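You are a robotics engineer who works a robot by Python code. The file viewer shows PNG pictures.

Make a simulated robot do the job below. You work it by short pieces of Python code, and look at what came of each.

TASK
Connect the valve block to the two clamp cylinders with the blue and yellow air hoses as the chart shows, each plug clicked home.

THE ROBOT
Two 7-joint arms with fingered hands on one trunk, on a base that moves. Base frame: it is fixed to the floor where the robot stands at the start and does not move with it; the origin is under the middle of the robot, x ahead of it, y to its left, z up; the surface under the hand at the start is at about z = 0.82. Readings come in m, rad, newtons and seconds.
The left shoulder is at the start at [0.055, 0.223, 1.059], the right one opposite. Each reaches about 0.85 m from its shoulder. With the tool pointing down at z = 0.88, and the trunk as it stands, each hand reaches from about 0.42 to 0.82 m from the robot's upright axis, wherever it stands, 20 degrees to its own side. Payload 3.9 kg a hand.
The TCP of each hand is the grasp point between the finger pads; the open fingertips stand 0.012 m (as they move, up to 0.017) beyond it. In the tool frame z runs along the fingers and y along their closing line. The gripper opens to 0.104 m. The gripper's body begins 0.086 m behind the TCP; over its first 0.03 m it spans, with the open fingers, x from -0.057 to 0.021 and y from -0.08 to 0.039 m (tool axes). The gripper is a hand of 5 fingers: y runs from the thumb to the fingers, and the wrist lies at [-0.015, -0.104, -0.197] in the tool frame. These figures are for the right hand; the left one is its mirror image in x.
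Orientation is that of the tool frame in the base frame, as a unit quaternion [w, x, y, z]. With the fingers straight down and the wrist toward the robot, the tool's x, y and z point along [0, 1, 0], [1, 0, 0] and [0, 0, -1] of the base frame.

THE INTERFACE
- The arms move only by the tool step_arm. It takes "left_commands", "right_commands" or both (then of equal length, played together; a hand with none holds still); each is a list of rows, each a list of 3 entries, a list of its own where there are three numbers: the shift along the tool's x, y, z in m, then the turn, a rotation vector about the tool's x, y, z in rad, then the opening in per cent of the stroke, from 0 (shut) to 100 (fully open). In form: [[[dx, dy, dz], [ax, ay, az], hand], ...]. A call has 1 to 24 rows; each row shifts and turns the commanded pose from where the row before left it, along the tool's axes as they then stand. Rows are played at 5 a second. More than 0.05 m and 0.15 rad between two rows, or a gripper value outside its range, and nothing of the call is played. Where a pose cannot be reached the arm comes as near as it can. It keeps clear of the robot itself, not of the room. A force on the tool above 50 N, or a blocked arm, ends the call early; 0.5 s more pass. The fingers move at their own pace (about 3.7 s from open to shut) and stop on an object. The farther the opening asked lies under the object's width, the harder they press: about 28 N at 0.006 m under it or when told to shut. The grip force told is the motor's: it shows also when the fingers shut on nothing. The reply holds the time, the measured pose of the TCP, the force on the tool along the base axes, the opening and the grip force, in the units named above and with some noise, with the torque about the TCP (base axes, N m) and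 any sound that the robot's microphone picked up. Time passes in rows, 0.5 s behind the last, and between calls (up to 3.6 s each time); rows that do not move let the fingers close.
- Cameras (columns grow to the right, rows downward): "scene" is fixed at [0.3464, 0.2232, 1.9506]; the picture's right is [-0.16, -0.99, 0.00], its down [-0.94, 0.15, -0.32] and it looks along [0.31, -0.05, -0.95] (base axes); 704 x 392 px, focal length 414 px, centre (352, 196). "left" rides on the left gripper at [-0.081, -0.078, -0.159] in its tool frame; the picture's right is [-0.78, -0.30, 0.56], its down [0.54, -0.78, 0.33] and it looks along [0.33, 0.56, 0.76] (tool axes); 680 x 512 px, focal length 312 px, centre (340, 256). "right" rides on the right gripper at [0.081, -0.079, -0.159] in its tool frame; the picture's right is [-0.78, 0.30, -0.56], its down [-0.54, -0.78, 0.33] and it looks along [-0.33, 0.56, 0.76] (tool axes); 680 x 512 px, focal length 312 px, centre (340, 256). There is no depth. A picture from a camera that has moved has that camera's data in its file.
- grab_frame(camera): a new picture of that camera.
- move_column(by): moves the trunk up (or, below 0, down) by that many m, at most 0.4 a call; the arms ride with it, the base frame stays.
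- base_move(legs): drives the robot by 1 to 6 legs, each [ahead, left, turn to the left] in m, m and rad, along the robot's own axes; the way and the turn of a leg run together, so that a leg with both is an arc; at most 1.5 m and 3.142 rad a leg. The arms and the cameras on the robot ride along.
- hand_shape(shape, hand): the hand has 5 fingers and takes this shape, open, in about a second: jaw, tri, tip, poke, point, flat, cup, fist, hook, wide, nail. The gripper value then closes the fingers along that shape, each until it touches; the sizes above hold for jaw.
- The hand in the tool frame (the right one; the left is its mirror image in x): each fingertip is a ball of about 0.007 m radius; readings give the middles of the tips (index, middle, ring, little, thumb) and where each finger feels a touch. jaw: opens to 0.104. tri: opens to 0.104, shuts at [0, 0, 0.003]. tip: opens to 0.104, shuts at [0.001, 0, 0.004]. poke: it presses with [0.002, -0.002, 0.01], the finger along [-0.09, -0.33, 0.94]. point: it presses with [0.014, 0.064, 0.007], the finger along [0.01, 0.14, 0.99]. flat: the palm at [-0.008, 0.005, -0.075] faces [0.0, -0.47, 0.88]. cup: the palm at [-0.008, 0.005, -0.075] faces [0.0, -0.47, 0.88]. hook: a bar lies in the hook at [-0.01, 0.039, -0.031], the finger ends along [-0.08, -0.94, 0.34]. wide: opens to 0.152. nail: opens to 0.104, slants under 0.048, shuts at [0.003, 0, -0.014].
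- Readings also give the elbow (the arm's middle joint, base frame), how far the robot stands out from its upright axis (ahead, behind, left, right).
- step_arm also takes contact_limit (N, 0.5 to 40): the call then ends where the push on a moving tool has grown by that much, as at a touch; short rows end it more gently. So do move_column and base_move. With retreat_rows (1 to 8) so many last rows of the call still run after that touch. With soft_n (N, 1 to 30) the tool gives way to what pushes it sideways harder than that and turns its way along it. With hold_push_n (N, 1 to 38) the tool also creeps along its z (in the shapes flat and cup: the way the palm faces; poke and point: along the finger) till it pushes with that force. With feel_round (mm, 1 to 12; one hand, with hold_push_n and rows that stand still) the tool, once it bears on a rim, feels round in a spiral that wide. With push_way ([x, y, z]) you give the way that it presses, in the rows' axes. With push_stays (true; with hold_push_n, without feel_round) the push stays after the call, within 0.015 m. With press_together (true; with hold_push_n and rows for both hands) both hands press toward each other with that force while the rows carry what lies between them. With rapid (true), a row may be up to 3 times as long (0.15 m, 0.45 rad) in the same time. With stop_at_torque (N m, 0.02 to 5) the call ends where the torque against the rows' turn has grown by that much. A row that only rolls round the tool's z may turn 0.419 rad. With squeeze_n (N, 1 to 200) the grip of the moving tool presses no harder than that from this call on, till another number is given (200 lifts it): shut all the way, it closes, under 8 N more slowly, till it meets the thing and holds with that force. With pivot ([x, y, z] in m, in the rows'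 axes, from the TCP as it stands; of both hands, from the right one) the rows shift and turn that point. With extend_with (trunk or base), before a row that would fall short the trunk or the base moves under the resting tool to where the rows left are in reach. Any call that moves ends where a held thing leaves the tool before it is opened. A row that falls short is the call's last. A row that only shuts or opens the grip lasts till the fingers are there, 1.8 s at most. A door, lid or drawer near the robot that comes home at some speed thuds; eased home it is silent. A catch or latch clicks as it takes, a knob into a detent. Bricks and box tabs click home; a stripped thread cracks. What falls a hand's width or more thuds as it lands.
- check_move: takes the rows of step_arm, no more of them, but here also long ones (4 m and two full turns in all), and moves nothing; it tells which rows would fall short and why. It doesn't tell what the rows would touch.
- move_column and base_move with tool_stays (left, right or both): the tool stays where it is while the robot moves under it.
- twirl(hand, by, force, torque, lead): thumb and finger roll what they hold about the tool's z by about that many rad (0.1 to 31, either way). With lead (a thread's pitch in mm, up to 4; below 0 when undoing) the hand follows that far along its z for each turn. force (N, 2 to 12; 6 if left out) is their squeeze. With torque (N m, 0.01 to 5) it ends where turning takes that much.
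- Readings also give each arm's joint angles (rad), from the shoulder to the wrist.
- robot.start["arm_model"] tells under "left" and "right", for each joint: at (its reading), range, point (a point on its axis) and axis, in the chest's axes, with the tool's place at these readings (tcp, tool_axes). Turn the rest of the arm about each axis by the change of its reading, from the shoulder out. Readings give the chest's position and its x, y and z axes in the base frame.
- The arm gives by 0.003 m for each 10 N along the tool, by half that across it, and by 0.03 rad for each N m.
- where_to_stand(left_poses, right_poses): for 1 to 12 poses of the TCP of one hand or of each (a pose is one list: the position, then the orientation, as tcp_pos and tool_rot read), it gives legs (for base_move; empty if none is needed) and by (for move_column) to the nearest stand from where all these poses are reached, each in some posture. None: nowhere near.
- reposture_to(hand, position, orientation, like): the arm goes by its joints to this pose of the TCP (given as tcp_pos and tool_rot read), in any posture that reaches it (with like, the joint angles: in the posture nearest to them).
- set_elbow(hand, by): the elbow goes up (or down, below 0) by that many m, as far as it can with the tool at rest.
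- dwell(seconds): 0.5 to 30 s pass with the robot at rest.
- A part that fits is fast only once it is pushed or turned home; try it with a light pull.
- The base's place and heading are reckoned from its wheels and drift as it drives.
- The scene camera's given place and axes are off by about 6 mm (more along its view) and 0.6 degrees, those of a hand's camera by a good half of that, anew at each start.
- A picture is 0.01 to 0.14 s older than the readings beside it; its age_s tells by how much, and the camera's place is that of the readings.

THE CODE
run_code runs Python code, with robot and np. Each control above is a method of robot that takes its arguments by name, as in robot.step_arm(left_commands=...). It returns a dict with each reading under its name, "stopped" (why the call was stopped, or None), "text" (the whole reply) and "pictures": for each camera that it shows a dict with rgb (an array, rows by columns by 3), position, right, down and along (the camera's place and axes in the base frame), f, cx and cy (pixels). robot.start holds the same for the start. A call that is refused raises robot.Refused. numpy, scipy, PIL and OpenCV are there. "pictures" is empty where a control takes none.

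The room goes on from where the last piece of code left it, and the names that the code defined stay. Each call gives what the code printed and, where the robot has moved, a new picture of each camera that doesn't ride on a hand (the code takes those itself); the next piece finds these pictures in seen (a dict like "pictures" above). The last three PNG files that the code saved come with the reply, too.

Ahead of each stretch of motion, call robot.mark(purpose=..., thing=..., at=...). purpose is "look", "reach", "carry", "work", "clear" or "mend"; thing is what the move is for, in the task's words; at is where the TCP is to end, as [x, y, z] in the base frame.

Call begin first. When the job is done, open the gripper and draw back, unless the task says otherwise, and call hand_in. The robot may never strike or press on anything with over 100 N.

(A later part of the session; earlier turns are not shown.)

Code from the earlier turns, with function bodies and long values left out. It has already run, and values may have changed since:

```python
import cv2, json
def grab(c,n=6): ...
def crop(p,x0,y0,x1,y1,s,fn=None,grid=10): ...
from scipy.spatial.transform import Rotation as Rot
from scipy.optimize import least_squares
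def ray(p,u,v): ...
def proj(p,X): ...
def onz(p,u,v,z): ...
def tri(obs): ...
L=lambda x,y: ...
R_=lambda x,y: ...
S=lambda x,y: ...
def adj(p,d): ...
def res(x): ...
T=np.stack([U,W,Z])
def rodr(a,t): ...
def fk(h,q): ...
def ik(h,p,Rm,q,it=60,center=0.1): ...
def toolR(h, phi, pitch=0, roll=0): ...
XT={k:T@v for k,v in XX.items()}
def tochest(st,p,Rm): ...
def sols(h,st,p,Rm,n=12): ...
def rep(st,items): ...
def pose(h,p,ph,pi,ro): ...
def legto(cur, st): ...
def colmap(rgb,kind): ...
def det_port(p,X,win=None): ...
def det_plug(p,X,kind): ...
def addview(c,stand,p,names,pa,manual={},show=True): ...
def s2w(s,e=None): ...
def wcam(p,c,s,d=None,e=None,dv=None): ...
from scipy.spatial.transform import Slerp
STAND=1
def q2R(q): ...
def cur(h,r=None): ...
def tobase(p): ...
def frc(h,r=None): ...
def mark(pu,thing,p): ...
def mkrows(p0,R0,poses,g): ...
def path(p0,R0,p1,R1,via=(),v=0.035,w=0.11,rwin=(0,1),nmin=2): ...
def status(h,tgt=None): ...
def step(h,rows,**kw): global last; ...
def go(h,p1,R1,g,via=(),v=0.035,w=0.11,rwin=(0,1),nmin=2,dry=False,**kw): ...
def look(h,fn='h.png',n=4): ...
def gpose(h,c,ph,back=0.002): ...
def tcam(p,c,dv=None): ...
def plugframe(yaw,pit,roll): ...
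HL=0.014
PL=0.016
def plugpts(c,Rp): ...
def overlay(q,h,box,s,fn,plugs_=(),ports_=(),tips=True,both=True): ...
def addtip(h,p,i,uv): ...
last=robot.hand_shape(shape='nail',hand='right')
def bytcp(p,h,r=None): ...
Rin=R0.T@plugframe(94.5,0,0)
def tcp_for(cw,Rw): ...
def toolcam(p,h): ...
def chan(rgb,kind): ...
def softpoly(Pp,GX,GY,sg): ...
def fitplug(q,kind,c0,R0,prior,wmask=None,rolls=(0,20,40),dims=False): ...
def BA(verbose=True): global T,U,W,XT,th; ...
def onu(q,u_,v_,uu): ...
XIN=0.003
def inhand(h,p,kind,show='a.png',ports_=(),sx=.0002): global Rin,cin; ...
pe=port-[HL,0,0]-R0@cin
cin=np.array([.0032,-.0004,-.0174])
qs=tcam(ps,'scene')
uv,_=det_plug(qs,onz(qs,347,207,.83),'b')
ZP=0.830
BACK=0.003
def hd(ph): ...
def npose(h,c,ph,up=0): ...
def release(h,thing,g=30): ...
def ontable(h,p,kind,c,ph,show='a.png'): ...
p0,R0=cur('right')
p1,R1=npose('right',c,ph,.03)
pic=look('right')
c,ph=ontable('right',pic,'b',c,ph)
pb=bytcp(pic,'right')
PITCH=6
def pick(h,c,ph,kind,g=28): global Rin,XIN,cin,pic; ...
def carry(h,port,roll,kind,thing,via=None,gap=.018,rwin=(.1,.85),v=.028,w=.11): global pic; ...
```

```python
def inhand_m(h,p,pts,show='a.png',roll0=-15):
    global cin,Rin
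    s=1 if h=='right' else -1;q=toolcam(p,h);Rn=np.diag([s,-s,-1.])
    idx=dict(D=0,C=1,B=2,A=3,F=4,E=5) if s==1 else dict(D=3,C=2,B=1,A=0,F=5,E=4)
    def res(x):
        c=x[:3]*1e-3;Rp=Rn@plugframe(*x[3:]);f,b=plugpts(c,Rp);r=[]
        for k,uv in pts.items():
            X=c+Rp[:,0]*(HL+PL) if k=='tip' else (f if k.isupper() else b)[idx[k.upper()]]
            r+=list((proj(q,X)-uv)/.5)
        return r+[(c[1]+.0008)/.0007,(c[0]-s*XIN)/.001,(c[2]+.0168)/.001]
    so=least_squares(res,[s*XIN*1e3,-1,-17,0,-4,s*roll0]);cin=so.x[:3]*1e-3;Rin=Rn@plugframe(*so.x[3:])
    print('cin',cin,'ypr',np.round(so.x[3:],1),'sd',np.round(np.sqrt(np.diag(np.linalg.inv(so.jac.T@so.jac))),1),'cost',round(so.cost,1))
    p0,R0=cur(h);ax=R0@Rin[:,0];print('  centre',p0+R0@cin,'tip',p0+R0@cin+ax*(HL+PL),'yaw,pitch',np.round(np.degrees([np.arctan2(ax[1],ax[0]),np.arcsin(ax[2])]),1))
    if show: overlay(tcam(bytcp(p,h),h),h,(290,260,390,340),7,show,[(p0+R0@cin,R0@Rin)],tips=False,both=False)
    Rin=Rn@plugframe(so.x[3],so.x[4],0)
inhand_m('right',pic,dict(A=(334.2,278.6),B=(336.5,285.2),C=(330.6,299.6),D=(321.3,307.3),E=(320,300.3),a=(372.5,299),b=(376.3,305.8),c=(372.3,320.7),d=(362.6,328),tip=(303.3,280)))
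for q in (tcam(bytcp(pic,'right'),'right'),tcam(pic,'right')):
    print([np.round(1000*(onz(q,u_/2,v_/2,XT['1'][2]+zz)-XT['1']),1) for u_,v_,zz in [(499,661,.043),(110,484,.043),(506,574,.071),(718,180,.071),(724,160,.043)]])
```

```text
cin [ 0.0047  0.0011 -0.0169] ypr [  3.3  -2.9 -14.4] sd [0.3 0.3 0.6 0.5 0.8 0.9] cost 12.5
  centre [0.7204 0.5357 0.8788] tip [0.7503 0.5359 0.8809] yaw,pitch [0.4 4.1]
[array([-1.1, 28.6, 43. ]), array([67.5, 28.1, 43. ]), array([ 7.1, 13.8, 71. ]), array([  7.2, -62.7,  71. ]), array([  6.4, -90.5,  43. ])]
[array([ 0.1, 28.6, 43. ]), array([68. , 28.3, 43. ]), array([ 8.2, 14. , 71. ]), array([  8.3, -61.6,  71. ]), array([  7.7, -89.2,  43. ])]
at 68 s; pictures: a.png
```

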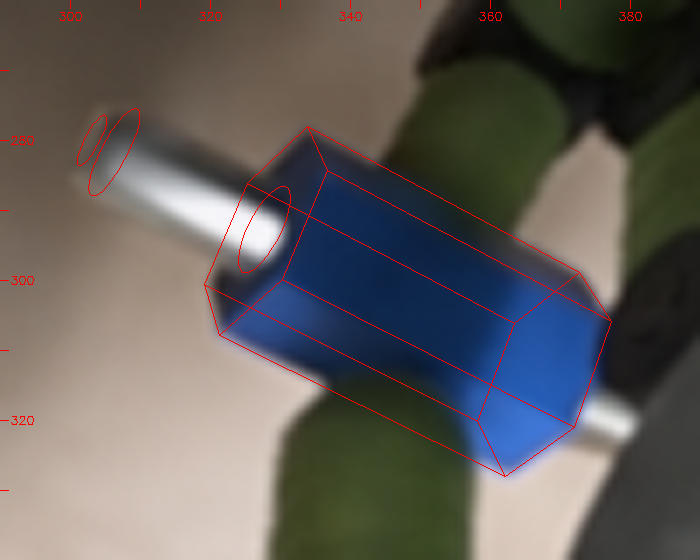

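```python
def insert(h,port,thing,off=(0,0,0),leave=1.0,over=.006):
    global pe
    P_=XT[port]+off;p0,R0=cur(h);ax=R0@Rin[:,0];tg=plugframe(0,leave,0)[:,0]
    R1=Rot.from_rotvec(np.cross(ax,tg)).as_matrix()@R0;c0=p0+R0@cin
    pe=P_-[.0158,0,0]-R1@cin;mark('work',thing,pe)
    sl=Slerp([0,1],Rot.from_matrix([R0,R1]));ca=P_-[HL+PL+.005,0,0];poses=[]
    for a,b in [(.2,.35),(.55,.8),(.85,1),(1,1)]:
        Rm=sl(b).as_matrix();poses.append((c0+(ca-c0)*[a,b,b]-Rm@cin,Rm))
    poses+=[(P_-[HL+PL-d_,0,0]-R1@cin,R1) for d_ in (-.0025,0,.0025,.005)]
    step(h,mkrows(p0,R0,poses,0),contact_limit=5);status(h,poses[-1])
    if last['stopped'] or frc(h)[0][0]<-3: print('depth',(cur(h)[0]-pe)[0]+.0142);return False
    return home(h,over,poses[-1][0])
def home(h,over=.006,pc=None):
    p0,R0=cur(h);d=pe[0]+over-p0[0];n=int(np.ceil(d/.0022))
    step(h,mkrows(p0,R0,[(p0+[d*i/n,0,0],R0) for i in range(1,n+1)],0),contact_limit=20,squeeze_n=18);status(h,(pe,R0))
    return 'heard' in last
def pull(h,thing):
    mark('work','light pull on the '+thing,pe);p0,R0=cur(h);d=(6-frc(h)[0][0])/1700
    step(h,mkrows(p0,R0,[(p0-[d*a,0,0],R0) for a in (.3,.6,.85,1)],0));status(h,(pe,R0))
    return frc(h)[0][0]>4
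cin=np.array([.005,.0007,-.0176])
if insert('right','1','blue air hose plug into valve port 1',(0,.0002,-.0002)): print(pull('right','blue plug in valve port 1'))
pic=look('right')
```

```text
t 71.0 p [0.741  0.5458 0.8643] F [-4.3 -0.6 -0.1] T [ 0.01 -0.06 -0.04] w 0.0095 g 14.2 stop None
  err mm [0.5 0.4 0.1] deg [-0.05 -0.05  0.03] q [1.784, 0.077, -1.592, 0.857, -1.728, 1.763, -0.737]
   {'right_touch': [[0.003, 0.0081, -0.0141], None, None, None, [0.0032, -0.0076, -0.015]], "right joints allow a turn about the tool's z of": [0.349, -2.094]}
depth 0.005493843822766086
at 71 s; pictures: scene, h.png
```

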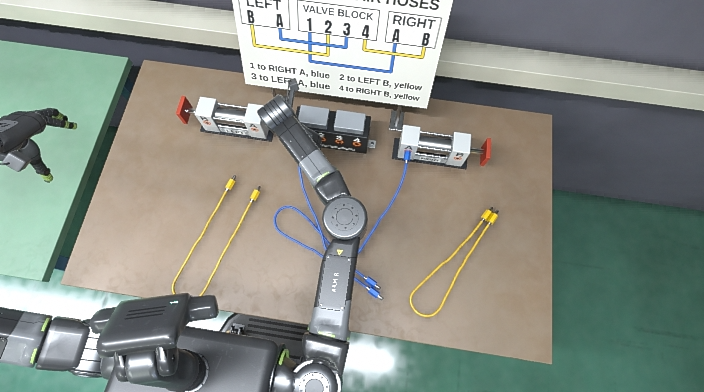

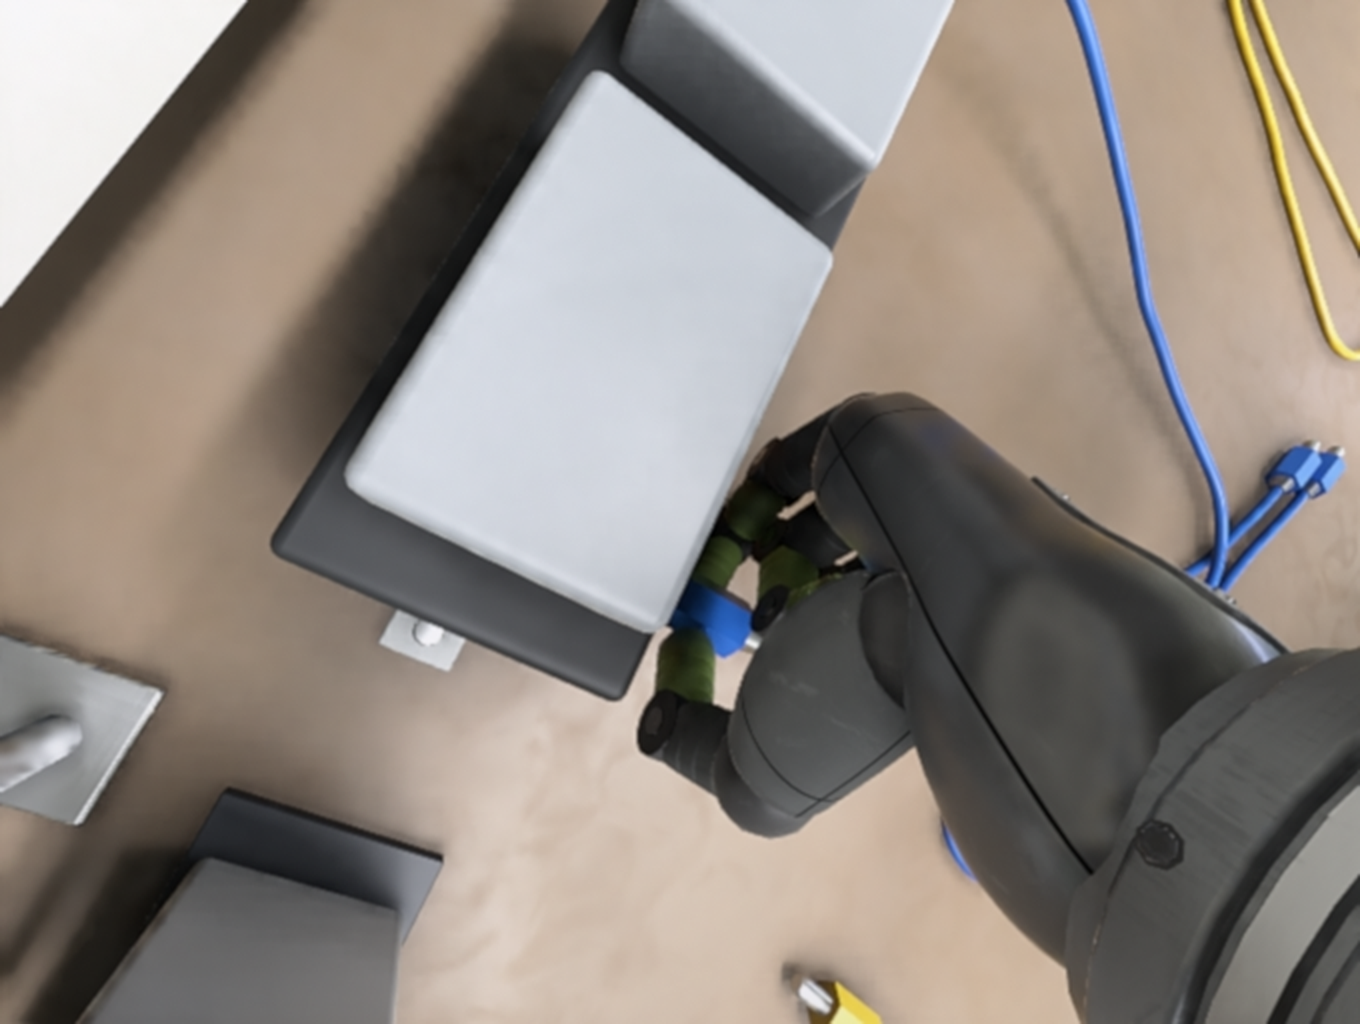

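```python
if home('right',.005): print(pull('right','blue plug in valve port 1'))
ps=grab('scene',4);qs=tcam(ps,'scene');crop(ps,240,150,520,330,6,'b.png')
pic=look('right')
```

```text
t 73.2 p [0.752  0.5443 0.8629] F [-10.   -2.3  -1.1] T [ 0.06 -0.12 -0.1 ] w 0.009 g 18.0 stop None
  err mm [ 2.3 -1.2 -1.3] deg [ 0.01 -0.09 -0.13] q [1.784, 0.03, -1.597, 0.742, -1.735, 1.749, -0.801]
   {'right_touch': [[0.0033, 0.0091, -0.0144], None, None, None, [0.0004, -0.0079, -0.0151]], "right joints allow a turn about the tool's z of": [0.175, -2.094]}
at 73 s; pictures: scene, b.png, h.png
```

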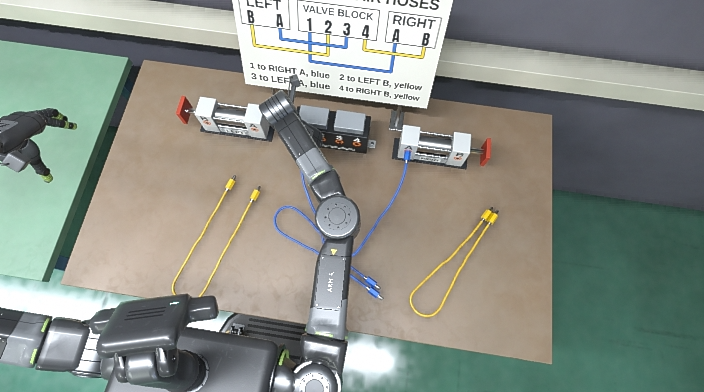

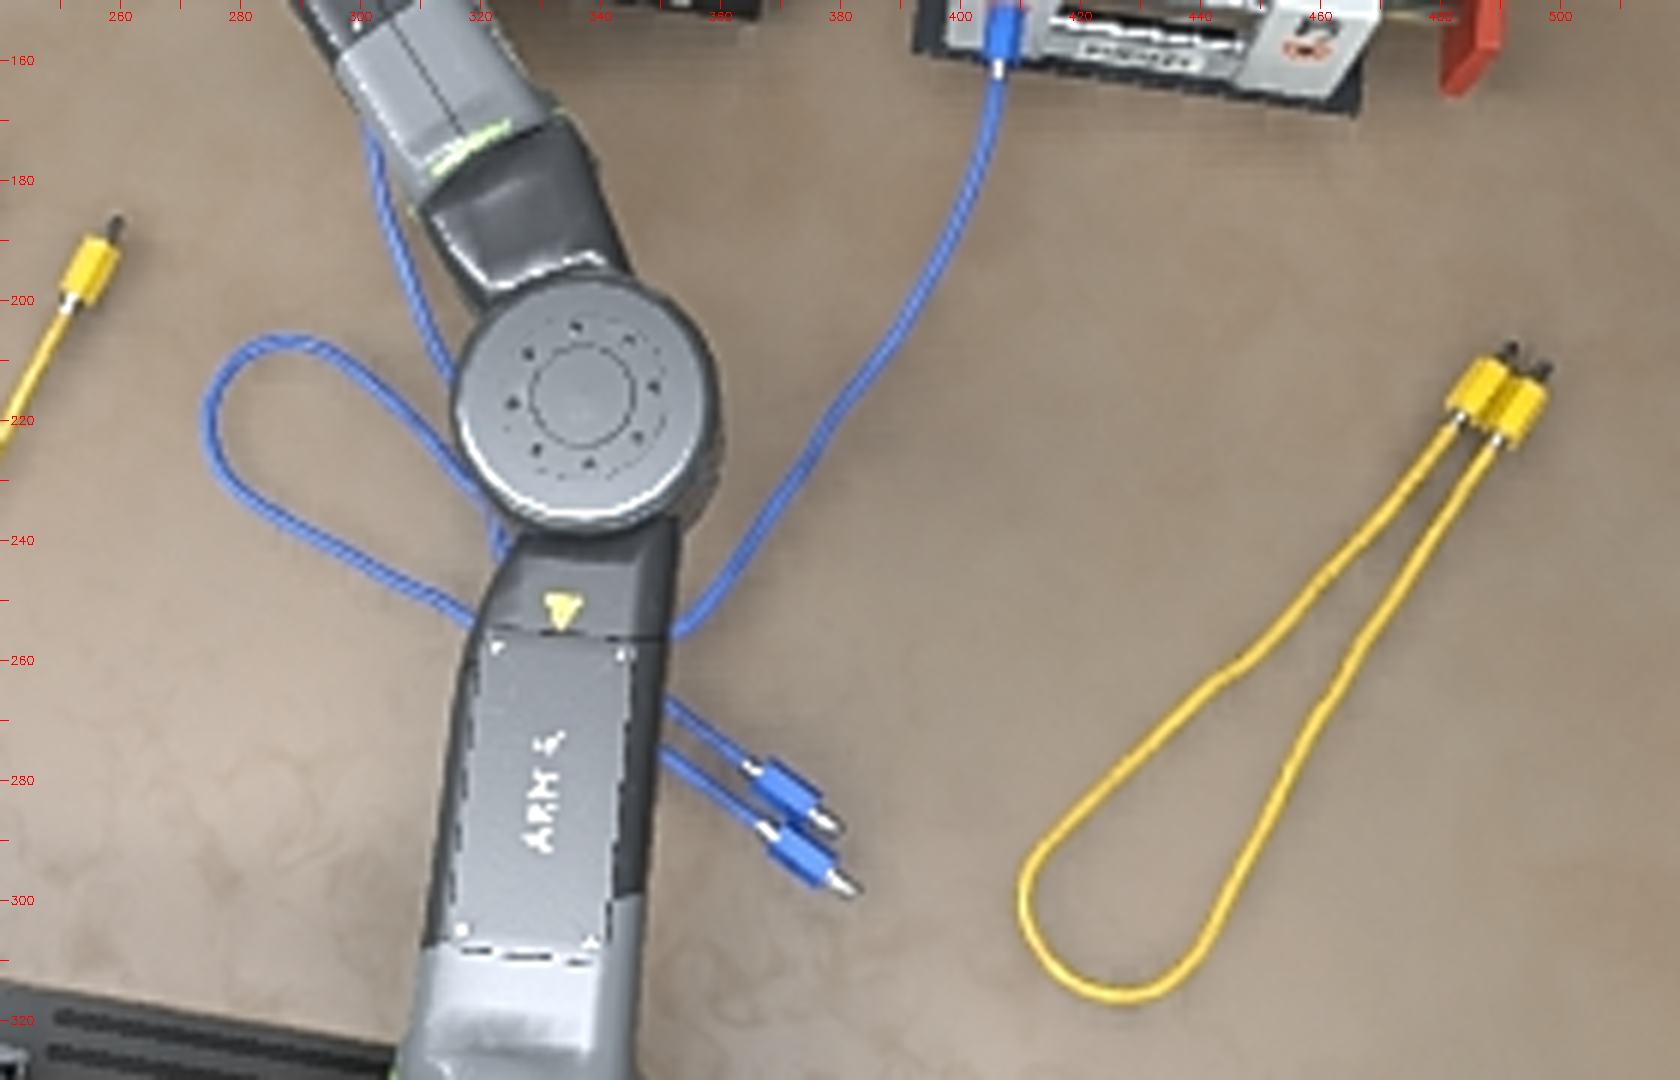

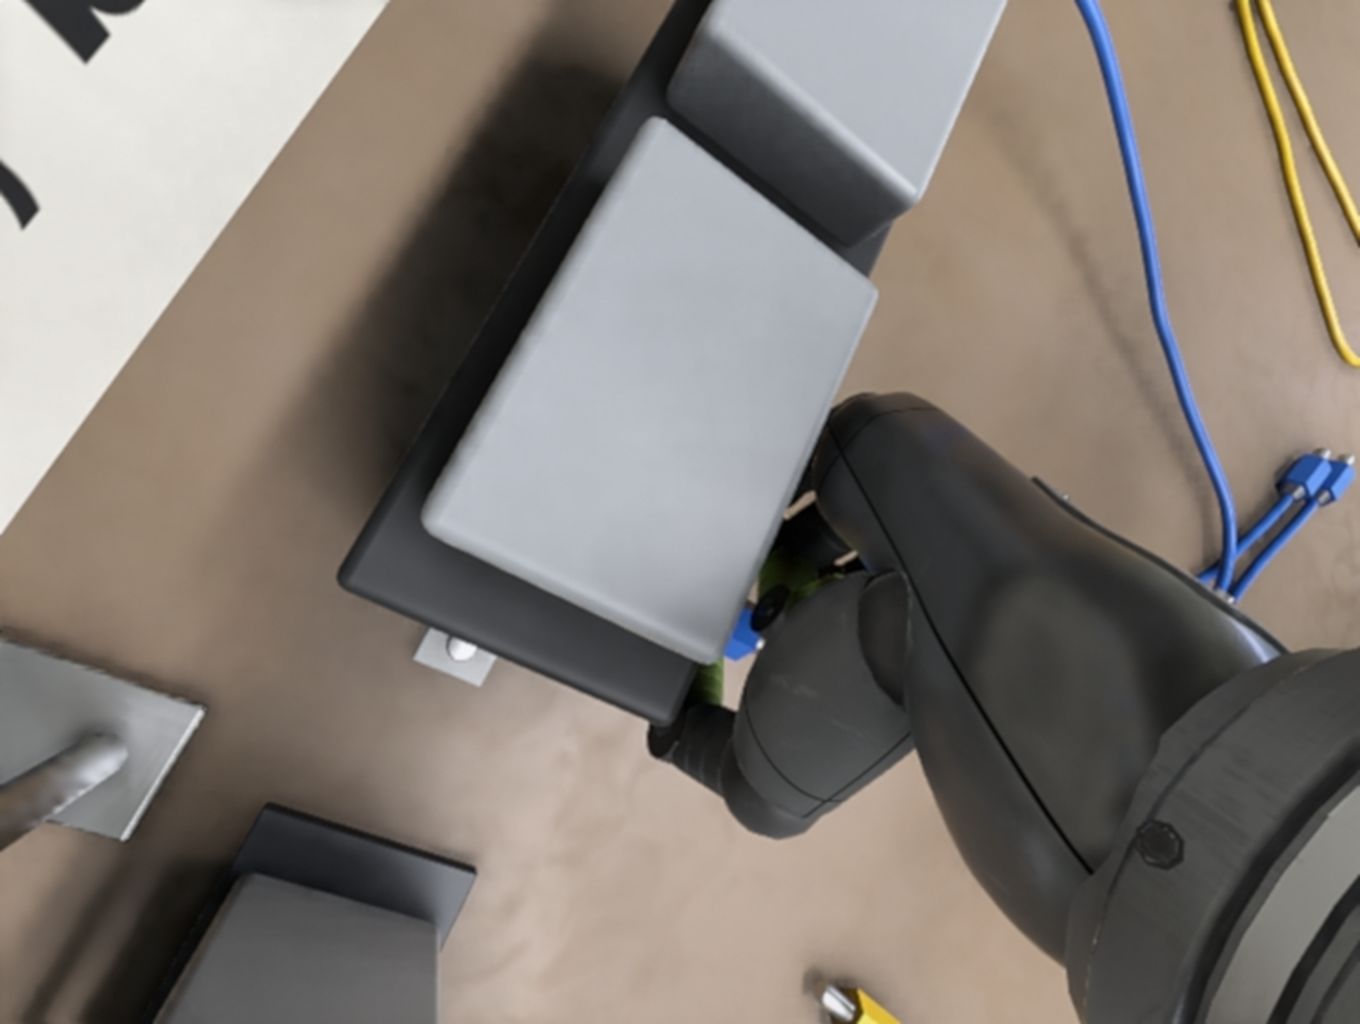

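```python
p0,R0=cur('right')
step('right',mkrows(p0,R0,[(p0+np.array([.003,-.001,-.0003])*a,R0) for a in (.4,.75,1)],0),contact_limit=12);status('right',(pe,R0))
if 'heard' in last: print(pull('right','blue plug in valve port 1'))
pic=grab('right',4);crop(pic,290,250,420,400,6,'a.png');
```

```text
t 74.1 p [0.7552 0.5445 0.8637] F [-12.9  -2.6  -0.9] T [ 0.05 -0.15 -0.13] w 0.0089 g 18.0 stop None
  err mm [ 5.5 -0.9 -0.5] deg [-0.01  0.09  0.13] q [1.784, 0.017, -1.599, 0.714, -1.735, 1.745, -0.819]
   {'right_touch': [[0.003, 0.0082, -0.0136], None, None, None, [0.0006, -0.0077, -0.015]], "right joints allow a turn about the tool's z of": [0.175, -2.094], 'heard': 'snap'}
t 75.3 p [0.7512 0.5446 0.8634] F [ 6.9 -0.4 -1.8] T [-0.    0.1   0.09] w 0.0089 g 17.4 stop None
  err mm [ 1.4 -0.8 -0.8] deg [ 0.05 -0.36  0.05] q [1.787, 0.052, -1.595, 0.794, -1.733, 1.752, -0.775]
   {'right_touch': [[0.0042, 0.0061, -0.0141], None, None, None, [0.0043, -0.0091, -0.0144]], "right joints allow a turn about the tool's z of": [0.349, -2.094]}
True
at 75 s; pictures: scene, a.png
```

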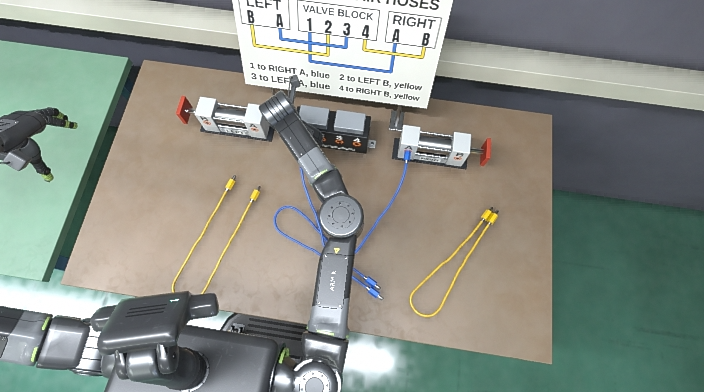

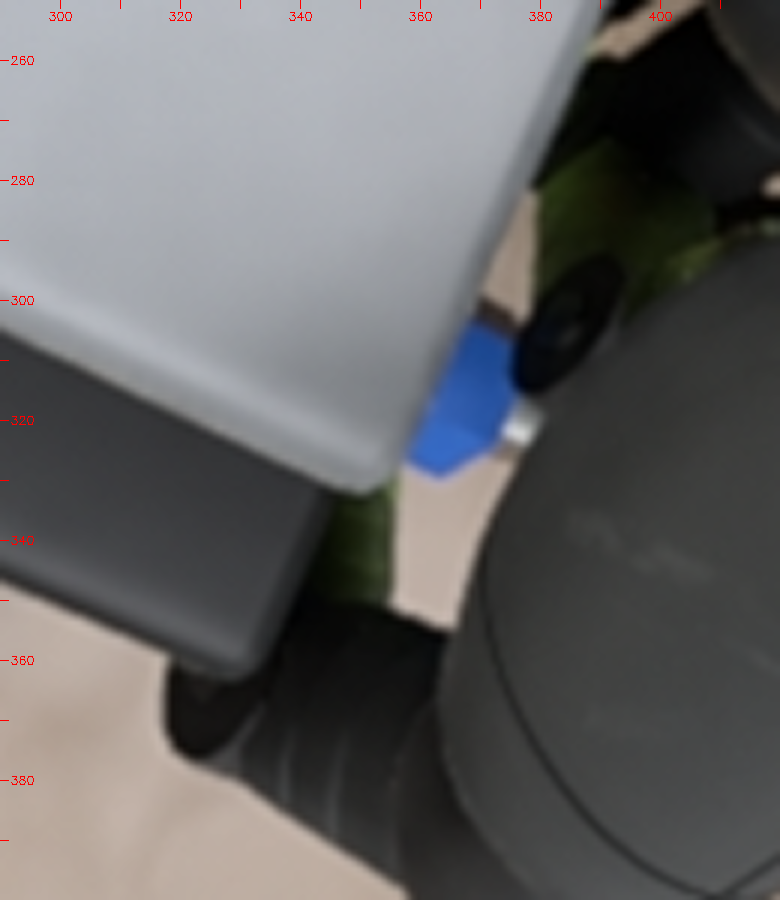

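```python
qt=toolcam(pic,'right')
for n,uv,xx in [('thumb IP hub',(328.5,359),.012),('index DIP hub',(355,263),.011),('index PIP hub',(380,229),.016),('mid DIP hub',(383,303),-.001)]:
    print(n,[np.round(1000*onu(qt,*uv,x),1) for x in (xx-.002,xx,xx+.002)])
cb3=onz(qs,371.5,282,ZP);cb4=onz(qs,374,293,ZP);cy3=onz(qs,486.3,214.3,ZP);cy4=onz(qs,492.8,218.3,ZP);print(cb3,cb4,cy3,cy4)
def ipose(h,port,roll,pit=3):
    s=1 if h=='right' else -1;Rm=toolR(h,0,pit,roll);return XT[port]-[.01,0,0]-Rm@[s*.005,0,-.017],Rm
def rep(st,items,both=True):
    print('stand',st)
    for h,n,(p,Rm) in items:
        pp,RR,Rc,pc=tochest(st,p,Rm);o=''
        for sd in ([1.9,0.4,-1.9,1.2,-1.9,1.5,-0.9],[1.8,0.4,-1.7,1.2,1.1,-1.7,2.2])[:1+both]:
            q,e,m=ik(h,pp,RR,sd,150,0.5);o+=' | e %.3f m %.2f %s el %s'%(e,m,np.round(q,2),np.round(Rc@fk(h,q)[2][3]+pc,2))
        print('  ',n,o)
for st in [(0.10,0.28,0),(0.10,0.30,-12)]:
    rep(st,[('left','y1',npose('left',XT['y1'],-17)),('left','y2',npose('left',XT['y2'],-20)),('left','LB',ipose('left','LB',5)),('left','2',ipose('left','2',0)),('left','b3',npose('left',cb3,-115)),('left','LA',ipose('left','LA',15)),('left','3',ipose('left','3',0))])
rep((0.10,0.596,0),[('right','y2',npose('right',XT['y2'],-20)),('right','2',ipose('right','2',28)),('right','3',ipose('right','3',28))],False)
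rep((0.10,0.596,0),[('left','y1',npose('left',XT['y1'],-17)),('left','LB',ipose('left','LB',20))])
```

```text
thumb IP hub [array([ 10. , -35.4, -25.3]), array([ 12. , -36.6, -29.1]), array([ 14. , -37.8, -32.8])]
index DIP hub [array([  9. ,  27.3, -17.3]), array([ 11. ,  24.4, -21.3]), array([ 13. ,  21.4, -25.2])]
index PIP hub [array([ 14. ,  37.9, -43.1]), array([ 16. ,  34.4, -46.6]), array([ 18. ,  30.9, -50.1])]
mid DIP hub [array([ -3. ,  -0.3, -39.2]), array([ -1. ,  -2.2, -42.1]), array([  1.,  -4., -45.])]
[0.4005 0.2914 0.83  ] [0.3732 0.281  0.83  ] [ 0.6352 -0.0003  0.83  ] [ 0.6263 -0.0188  0.83  ]
stand (0.1, 0.28, 0)
   y1  | e 0.000 m 0.43 [ 1.71  1.21 -1.72  1.84 -2.27  1.58 -1.15] el [0.29 0.8  1.05] | e 0.000 m 0.37 [ 1.49  1.21 -1.44  1.84  0.81 -1.64  1.94] el [0.29 0.8  1.03]
   y2  | e 0.000 m 0.34 [ 1.8   1.11 -1.83  2.01 -2.23  1.67 -0.95] el [0.32 0.79 1.07] | e 0.000 m 0.26 [ 1.6   1.13 -1.59  2.01  0.85 -1.74  2.13] el [0.31 0.79 1.04]
   LB  | e 0.000 m 0.49 [ 1.8   0.63 -1.78  0.52 -1.95  1.44 -1.62] el [0.43 0.68 1.07] | e 0.000 m 0.48 [ 1.68  0.63 -1.32  0.52  0.81 -1.53  1.46] el [0.43 0.68 1.05]
   2  | e 0.000 m 0.26 [ 1.9   0.19 -1.99  0.89 -1.74  1.75 -0.92] el [0.48 0.55 1.11] | e 0.000 m 0.20 [ 1.85  0.21 -1.85  0.9   1.28 -1.81  2.21] el [0.48 0.55 1.09]
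   b3  | e 0.033 m 0.00 [ 1.72  0.5  -1.83  2.51 -2.47  1.43 -1.35] el [0.45 0.64 1.05] | e 0.031 m 0.00 [ 1.54  0.53 -1.68  2.51  0.65 -1.54  1.65] el [0.44 0.65 1.  ]
   LA  | e 0.000 m 0.43 [ 1.86  0.63 -1.8   0.88 -1.78  1.58 -1.31] el [0.43 0.68 1.09] | e 0.000 m 0.37 [ 1.78  0.64 -1.61  0.88  1.23 -1.64  1.81] el [0.43 0.68 1.07]
   3  | e 0.000 m 0.23 [ 1.88  0.06 -1.97  0.78 -1.72  1.78 -0.9 ] el [0.48 0.5  1.1 ] | e 0.000 m 0.17 [ 1.83  0.08 -1.83  0.78  1.29 -1.83  2.23] el [0.48 0.51 1.09]
stand (0.1, 0.3, -12)
   y1  | e 0.000 m 0.38 [ 1.22  1.52 -1.22  2.01 -2.3   1.63 -1.11] el [0.3  0.82 1.05] | e 0.000 m 0.37 [ 1.06  1.52 -1.06  2.01  0.83 -1.64  2.03] el [0.3  0.82 1.05]
   y2  | e 0.000 m 0.24 [ 1.55  1.42 -1.57  2.18 -2.28  1.77 -0.93] el [0.34 0.8  1.05] | e 0.000 m 0.22 [ 1.36  1.42 -1.37  2.18  0.84 -1.79  2.19] el [0.33 0.8  1.04]
   LB  | e 0.000 m 0.46 [ 1.85  1.08 -1.76  0.97 -2.04  1.55 -1.44] el [0.43 0.74 1.08] | e 0.000 m 0.39 [ 1.7   1.08 -1.48  0.97  0.96 -1.62  1.66] el [0.43 0.74 1.06]
   2  | e 0.000 m 0.22 [ 1.98  0.5  -2.05  1.2  -1.7   1.78 -0.73] el [0.51 0.58 1.12] | e 0.000 m 0.17 [ 1.93  0.52 -1.95  1.2   1.37 -1.83  2.4 ] el [0.51 0.59 1.11]
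   b3  | e 0.086 m 0.00 [ 1.81  0.57 -1.94  2.51 -2.49  1.54 -1.12] el [0.51 0.6  1.07] | e 0.082 m 0.00 [ 1.57  0.62 -1.74  2.51  0.62 -1.67  1.85] el [0.51 0.62 1.01]
   LA  | e 0.000 m 0.36 [ 1.9   1.   -1.79  1.2  -1.83  1.65 -1.16] el [0.44 0.73 1.09] | e 0.000 m 0.31 [ 1.82  1.01 -1.65  1.2   1.24 -1.69  1.96] el [0.44 0.73 1.07]
   3  | e 0.000 m 0.21 [ 1.97  0.37 -2.06  1.12 -1.64  1.79 -0.7 ] el [0.52 0.54 1.12] | e 0.000 m 0.17 [ 1.93  0.39 -1.97  1.12  1.43 -1.84  2.44] el [0.52 0.55 1.11]
stand (0.1, 0.596, 0)
   y2  | e 0.000 m 0.03 [ 1.83 -0.37 -2.    0.85 -1.32  1.95 -0.05] el [0.45 0.51 1.08]
   2  | e 0.000 m 0.42 [ 1.86  0.2  -1.77  0.88 -1.51  1.59 -0.88] el [0.48 0.33 1.1 ]
   3  | e 0.000 m 0.43 [ 1.87  0.32 -1.78  0.95 -1.52  1.58 -0.93] el [0.47 0.29 1.1 ]
stand (0.1, 0.596, 0)
   y1  | e 0.000 m 0.35 [ 2.01  0.31 -2.09  1.78 -1.76  1.66 -0.41] el [0.46 0.9  1.14] | e 0.000 m 0.24 [ 1.91  0.36 -1.96  1.78  1.29 -1.77  2.71] el [0.47 0.91 1.11]
   LB  | e 0.000 m 0.39 [ 1.89  0.4  -1.83  0.98 -1.61  1.61 -0.99] el [0.46 0.93 1.1 ] | e 0.000 m 0.34 [ 1.83  0.41 -1.71  0.98  1.43 -1.67  2.15] el [0.46 0.93 1.09]
at 75 s; pictures: none, as the robot has not moved
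```

```python
release('right','blue plug in valve port 1')
p0,R0=cur('right');p1=np.array([0.58,0.16,0.97]);R1=toolR('right',-15,6,0)
mark('clear','blue plug in valve port 1',p1)
go('right',p1,R1,30,via=[p0-R0[:,2]*.06+[-.01,0,0],p0+[-.07,-.08,.11]],rwin=(.15,1),v=.04)
pr=look('right','r.png');rr_=last
c=XT['y1'].copy();ph=-17.5
mark('reach','first plug of the left yellow air hose',npose('left',c,ph)[0])
last=robot.hand_shape(shape='nail',hand='left')
p1,R1=npose('left',c+[-.01,0,0],ph,.13)
st=(0.10,0.596,0);pp,RR,_,_=tochest(st,p1,R1);ql,e,m=ik('left',pp,RR,[1.8,0.4,-1.7,1.2,1.1,-1.7,2.2],150,0.5);print(ql,e,m)
ql2,e,m=ik('left',pp,RR,[1.9,0.4,-1.9,1.2,-1.9,1.5,-0.9],150,0.5);print(ql2,e,m)
go('left',*npose('left',c,ph,.03),28,via=[p1],dry=True)
ps=grab('scene',4);qs=tcam(ps,'scene');crop(ps,160,120,440,320,6,'b.png');
```

```text
t 77.3 p [0.7493 0.5444 0.8671] F [-0.4 -0.4  1.5] T [ 0.01 -0.01 -0.01] w 0.0319 g 0.1 stop None
   {'left_mean force': [-0.07, -0.07, 0.09], 'right_mean force': [0.98, -0.31, -0.18], 'right_touch': [None, [-0.0075, 0.0028, -0.0229], None, None, None], "right joints allow a turn about the tool's z of": [0.349, -2.094]}
t 80.9 p [0.5798 0.1575 0.9649] F [-0.5 -0.8  1. ] T [-0.04  0.02 -0.02] w 0.0319 g 0.1 stop None
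  err mm [-0.2 -2.5 -5.1] deg [0.35 0.02 0.34] q [2.461, 0.99, -2.234, 1.738, -1.702, 1.913, -0.744]
   {"right joints allow a turn about the tool's z of": [4.014, -1.92]}
[ 2.3077  0.3394 -2.0296  1.802   1.6226 -1.7475  2.585 ] 3.7225118401479384e-14 0.2595965205745532
[ 2.3231  0.3317 -2.0491  1.8016 -1.5065  1.7299 -0.5578] 1.0207865566596752e-14 0.27720454127640526
14 left hand would fall short: row 11, 12, 13, 14 (row 11: joint 1, 2 at its end (1 is at the shoulder); short by 0.021 m and 0.052 rad; another posture of the arm reaches the last pose; with extend_with the robot looks for a place from which the rows are in reach)
left fingertips at the last pose, as now bent (base frame): [[0.835, 0.538, 0.844], [0.787, 0.495, 0.891], [0.771, 0.503, 0.897], [0.761, 0.509, 0.902], [0.765, 0.443, 0.842]]
at 85 s; pictures: scene, r.png, b.png
```

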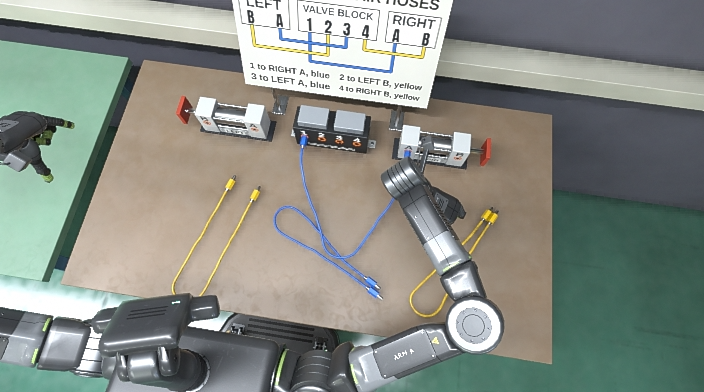

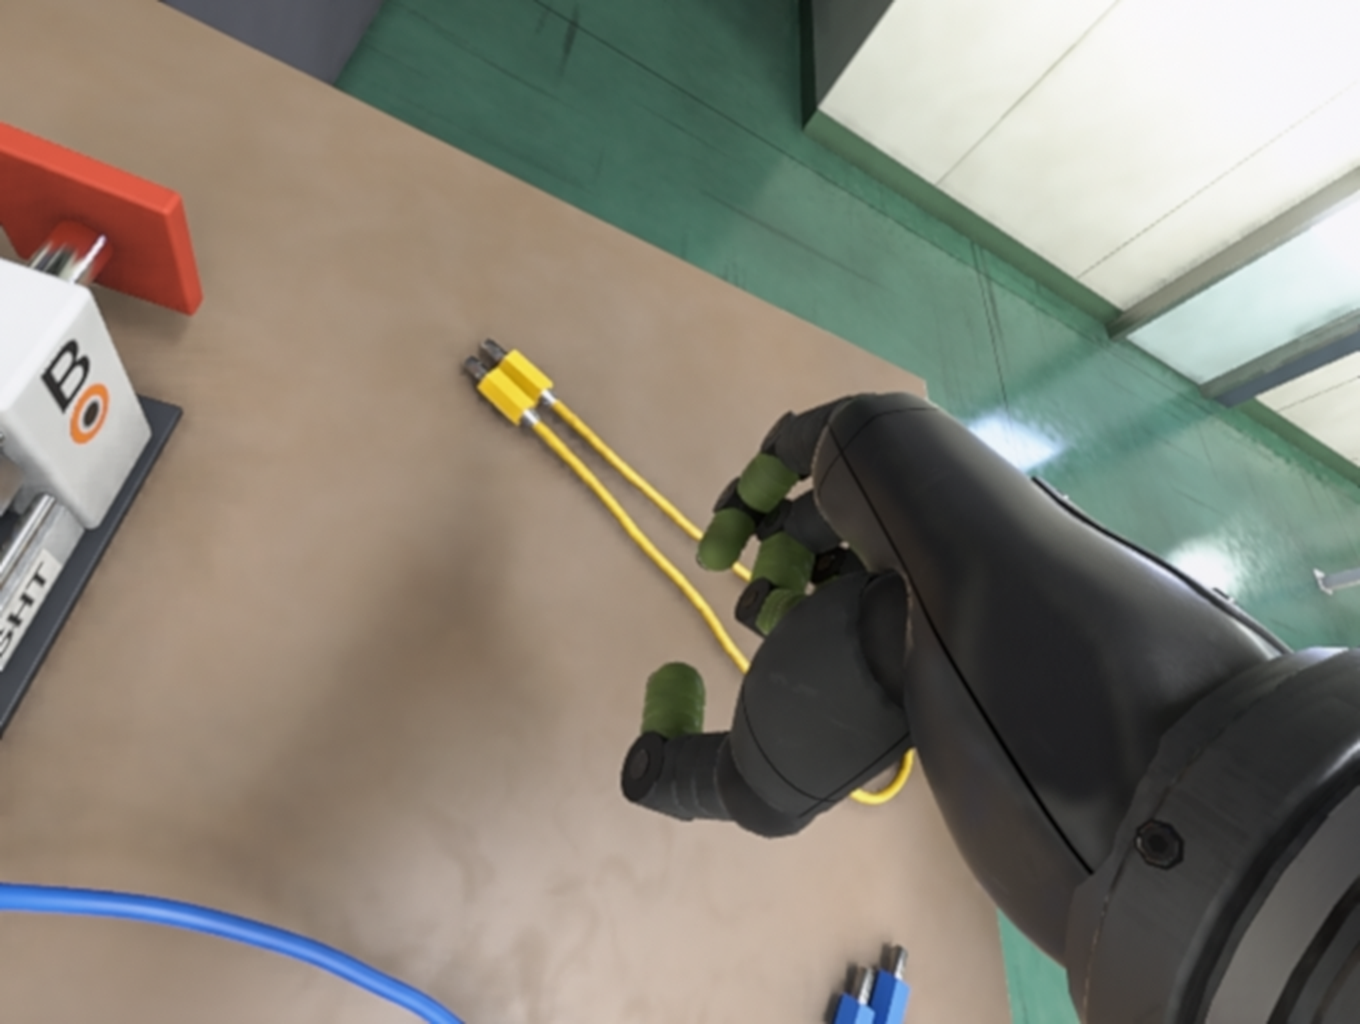

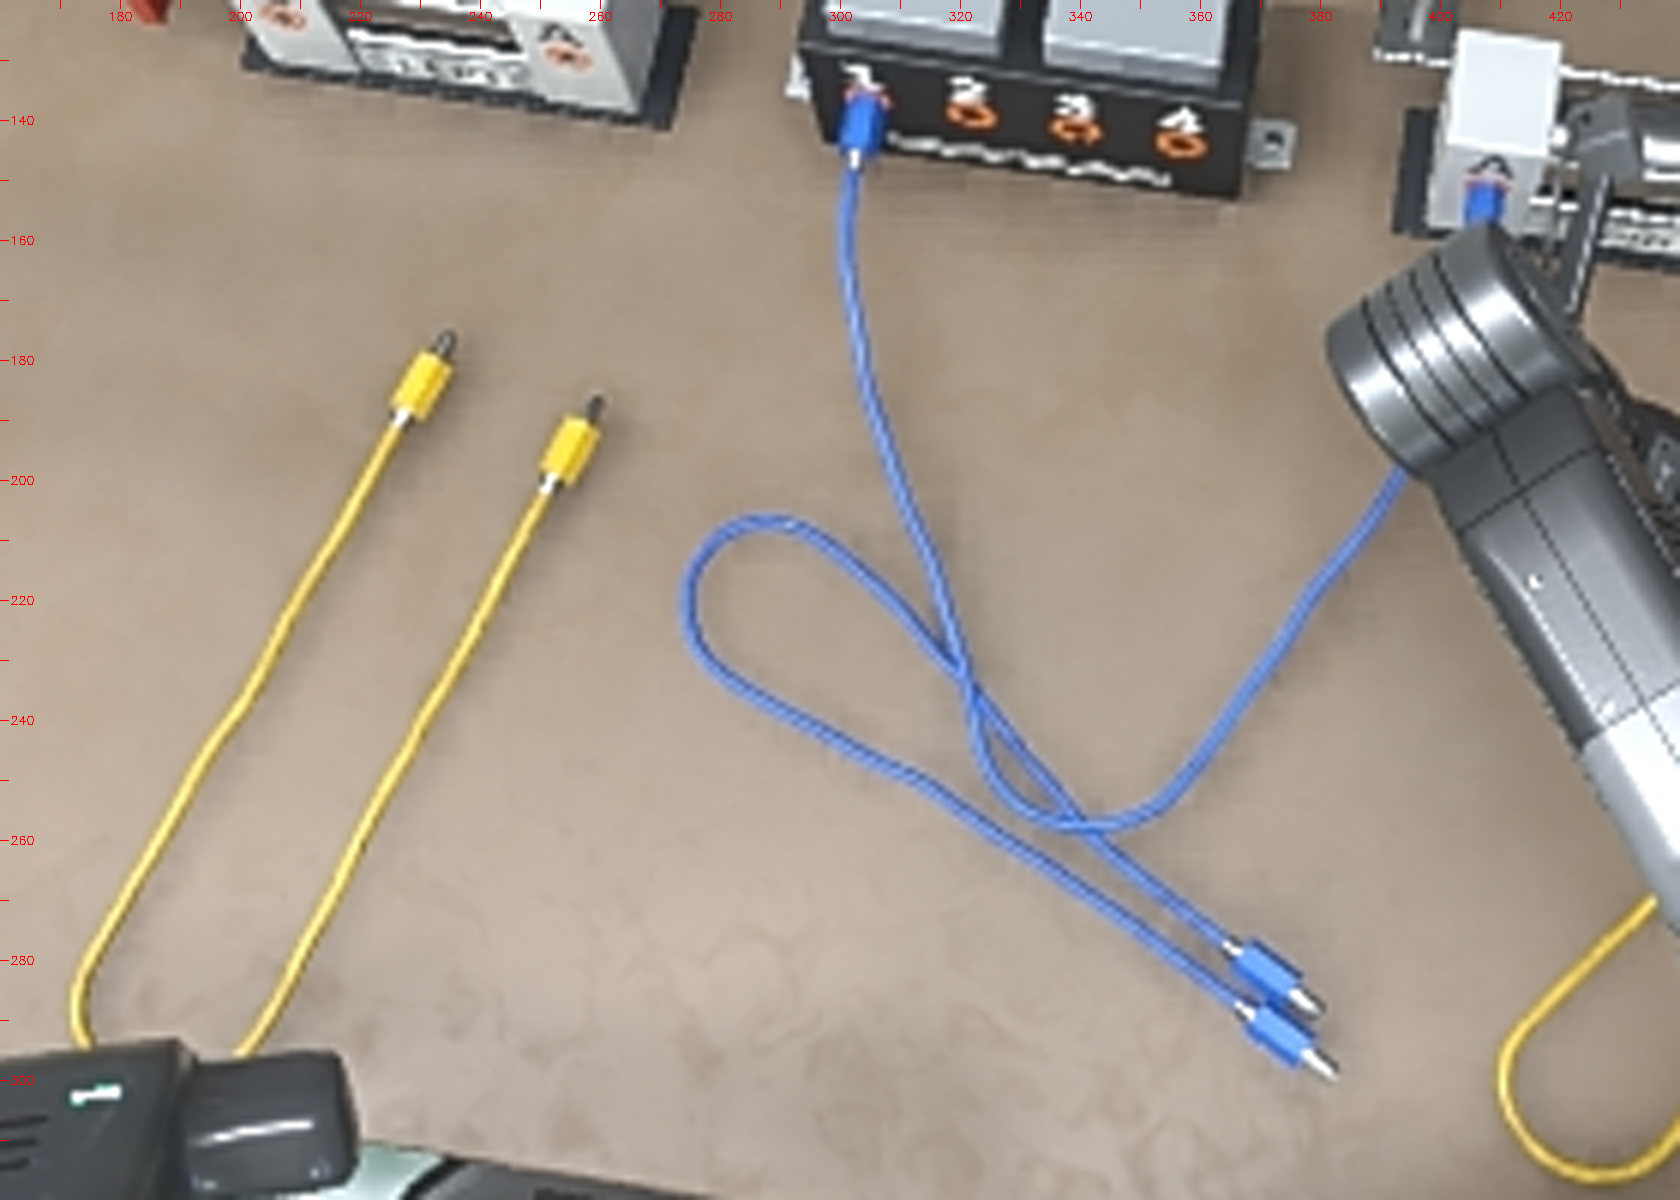

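```python
def basepose(p,Rm):
    Rz,t=s2w(STAND);q=Rot.from_matrix(Rz.T@T.T@Rm).as_quat();return [float(v) for v in tobase(p)],[float(v) for v in (q[3],*q[:3])]
p1,R1=npose('left',c+[-.005,0,0],ph,.11)
pos,ori=basepose(p1,R1)
try:
    last=robot.reposture_to(hand='left',position=pos,orientation=ori,like=[2.2,0.35,-2.0,1.8,1.55,-1.75,2.6]);status('left',(p1,R1))
    pic=look('left');print(last['left_fingertips'])
except robot.Refused as e: print(e)
```

```text
t 92.8 p [0.605  0.7325 0.9225] F [0.3 1.  0.4] T [ 0.02 -0.03 -0.01] w 0.0978 g 0.1 stop None
  err mm [ 0.9 -0.1 -1. ] deg [-0.11  0.17  0.  ] q [2.19, 0.36, -1.946, 1.806, 1.534, -1.812, 2.615]
[[0.0003, 0.0581, 0.0013], [0.0092, -0.0035, -0.0468], [0.0249, -0.006, -0.0553], [0.0364, -0.0085, -0.0607], [0.0005, -0.0597, 0.0023]]
at 96 s; pictures: scene, h.png
```

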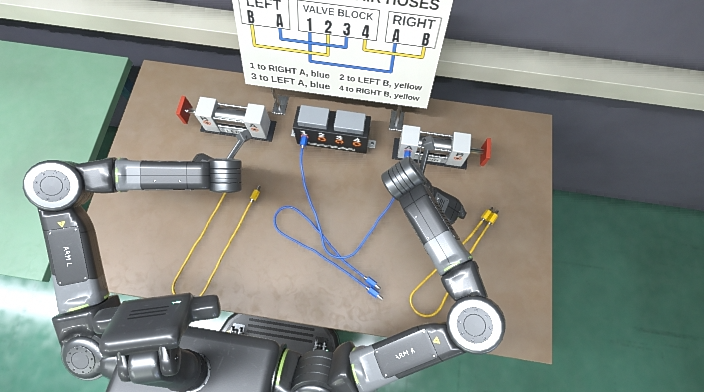

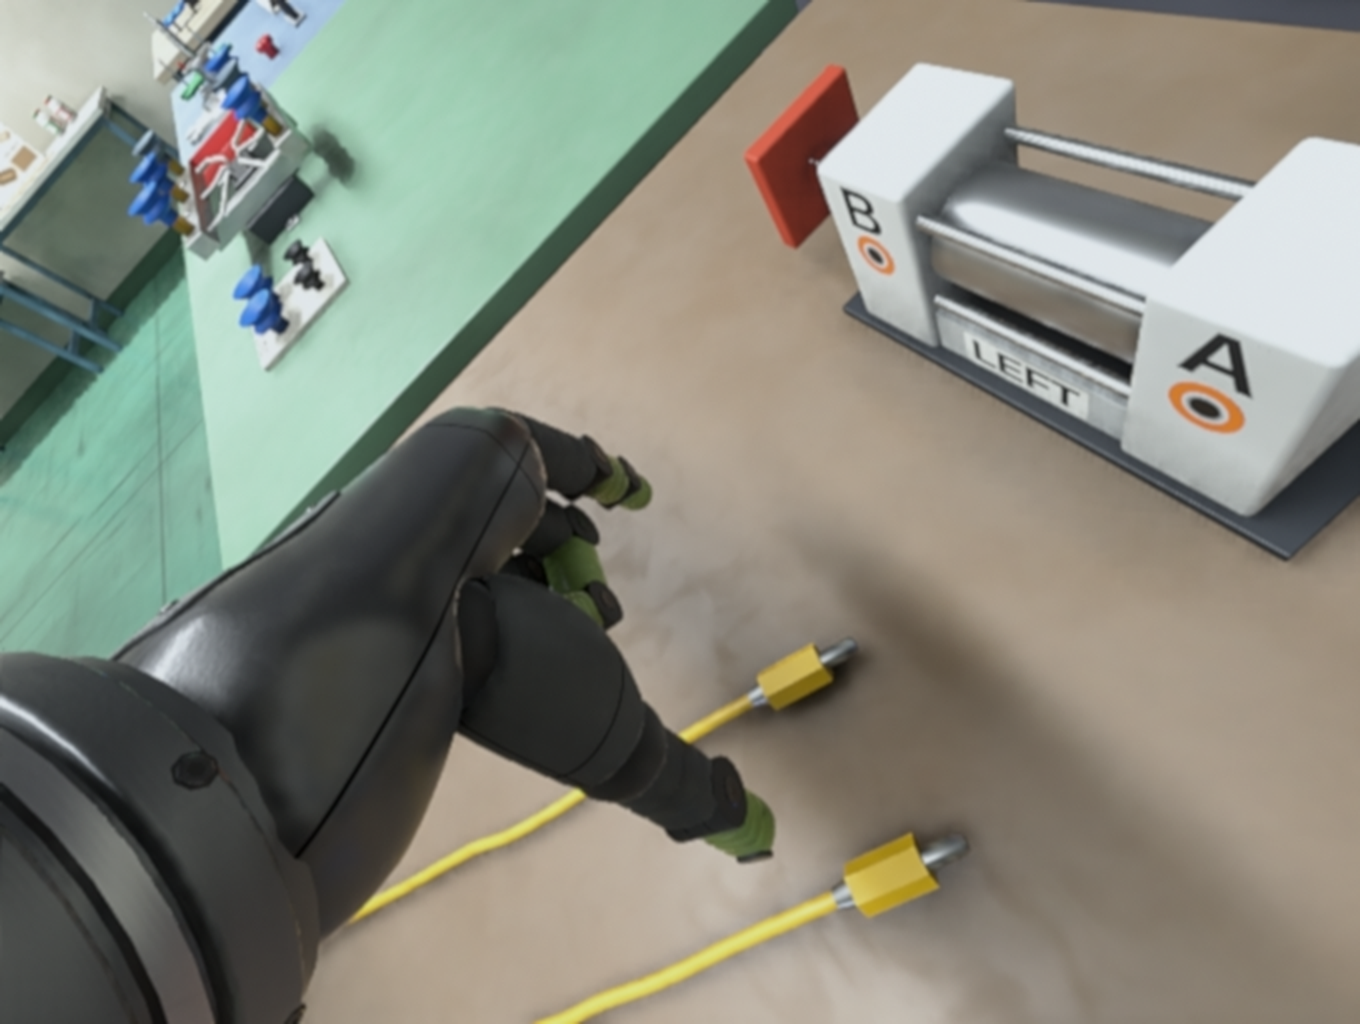

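```python
Rt=q2R(last['left_tool_rot']);print(Rt.T@(pic['position']-last['left_tcp_pos']),Rt.T@pic['along'],Rt.T@pic['right'])
pb=bytcp(pic,'left');addview('left',1,pb,['LB','LA','y1','y2'],wcam(pb,'left',1))
BA()
c=XT['y1'].copy()
go('left',*npose('left',c,ph,.032),28,nmin=12)
pic=look('left');print(last['left_fingertips'])
c,ph=ontable('left',pic,'y',c,ph)
overlay(tcam(bytcp(pic,'left'),'left'),'left',(280,240,400,380),6,'b.png')
```

```text
[-0.0808 -0.0796 -0.1603] [0.3337 0.5555 0.7615] [-0.7763 -0.2963  0.5563]
left LB [437.9 127.8] [-1.9  2.2] 1.04
left LA [602.5 203.9] [-4.8  2.4] 1.04
left y1 [397.1 338.6] [-2.2  1.4] 534.15
left y2 [444.5 438.2] [-3.4  0.8] 629.07
cost 29.88380737518912 364 th -18.44146997906281
{'scene': array([-0.0002, -0.0004,  0.0057, -0.0004,  0.0021,  0.0029]), 'left': array([ 0.0023, -0.0026, -0.0075, -0.0014,  0.0039, -0.0019]), 'right': array([ 0.0005,  0.    , -0.0012,  0.0056, -0.0045,  0.0052])}
{0: array([0., 0., 0.]), 1: array([0.0082, 0.0072, 0.0059])}
{'LB': array([0.7693, 0.8216, 0.8806]), 'LA': array([0.7692, 0.6816, 0.8808]), '1': array([0.7691, 0.5362, 0.8805]), '2': array([0.7691, 0.486 , 0.8805]), '3': array([0.7691, 0.4359, 0.8806]), '4': array([0.7691, 0.3858, 0.8806]), 'RA': array([0.7694, 0.2405, 0.8806]), 'RB': array([0.7693, 0.1   , 0.8808])}
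plug [0.6657 0.4587 0.8301] dv [ 0.0002 -0.0002 -0.0003  0.0009  0.0002 -0.0007]
t 100.8 p [0.607  0.7305 0.8475] F [-0.5  0.6  0.6] T [-0.01 -0.03  0.03] w 0.0294 g 0.1 stop None
  err mm [-1.7 -0.3  2. ] deg [ 0.13 -0.18 -0.2 ] q [2.108, 0.309, -2.089, 1.815, 1.456, -1.667, 2.719]
   {"left joints allow a turn about the tool's z of": [2.094, -0.524]}
[[-0.0015, 0.0217, -0.0145], [0.0092, -0.0035, -0.0468], [0.0249, -0.006, -0.0553], [0.0363, -0.0076, -0.0625], [-0.0027, -0.0234, -0.0152]]
plug [0.6112 0.727  0.83  ] moved [-1.3 -1.5  0.2] yaw -15.5 roll -0.7 cost 59
at 101 s; pictures: scene, h.png, a.png, b.png
```

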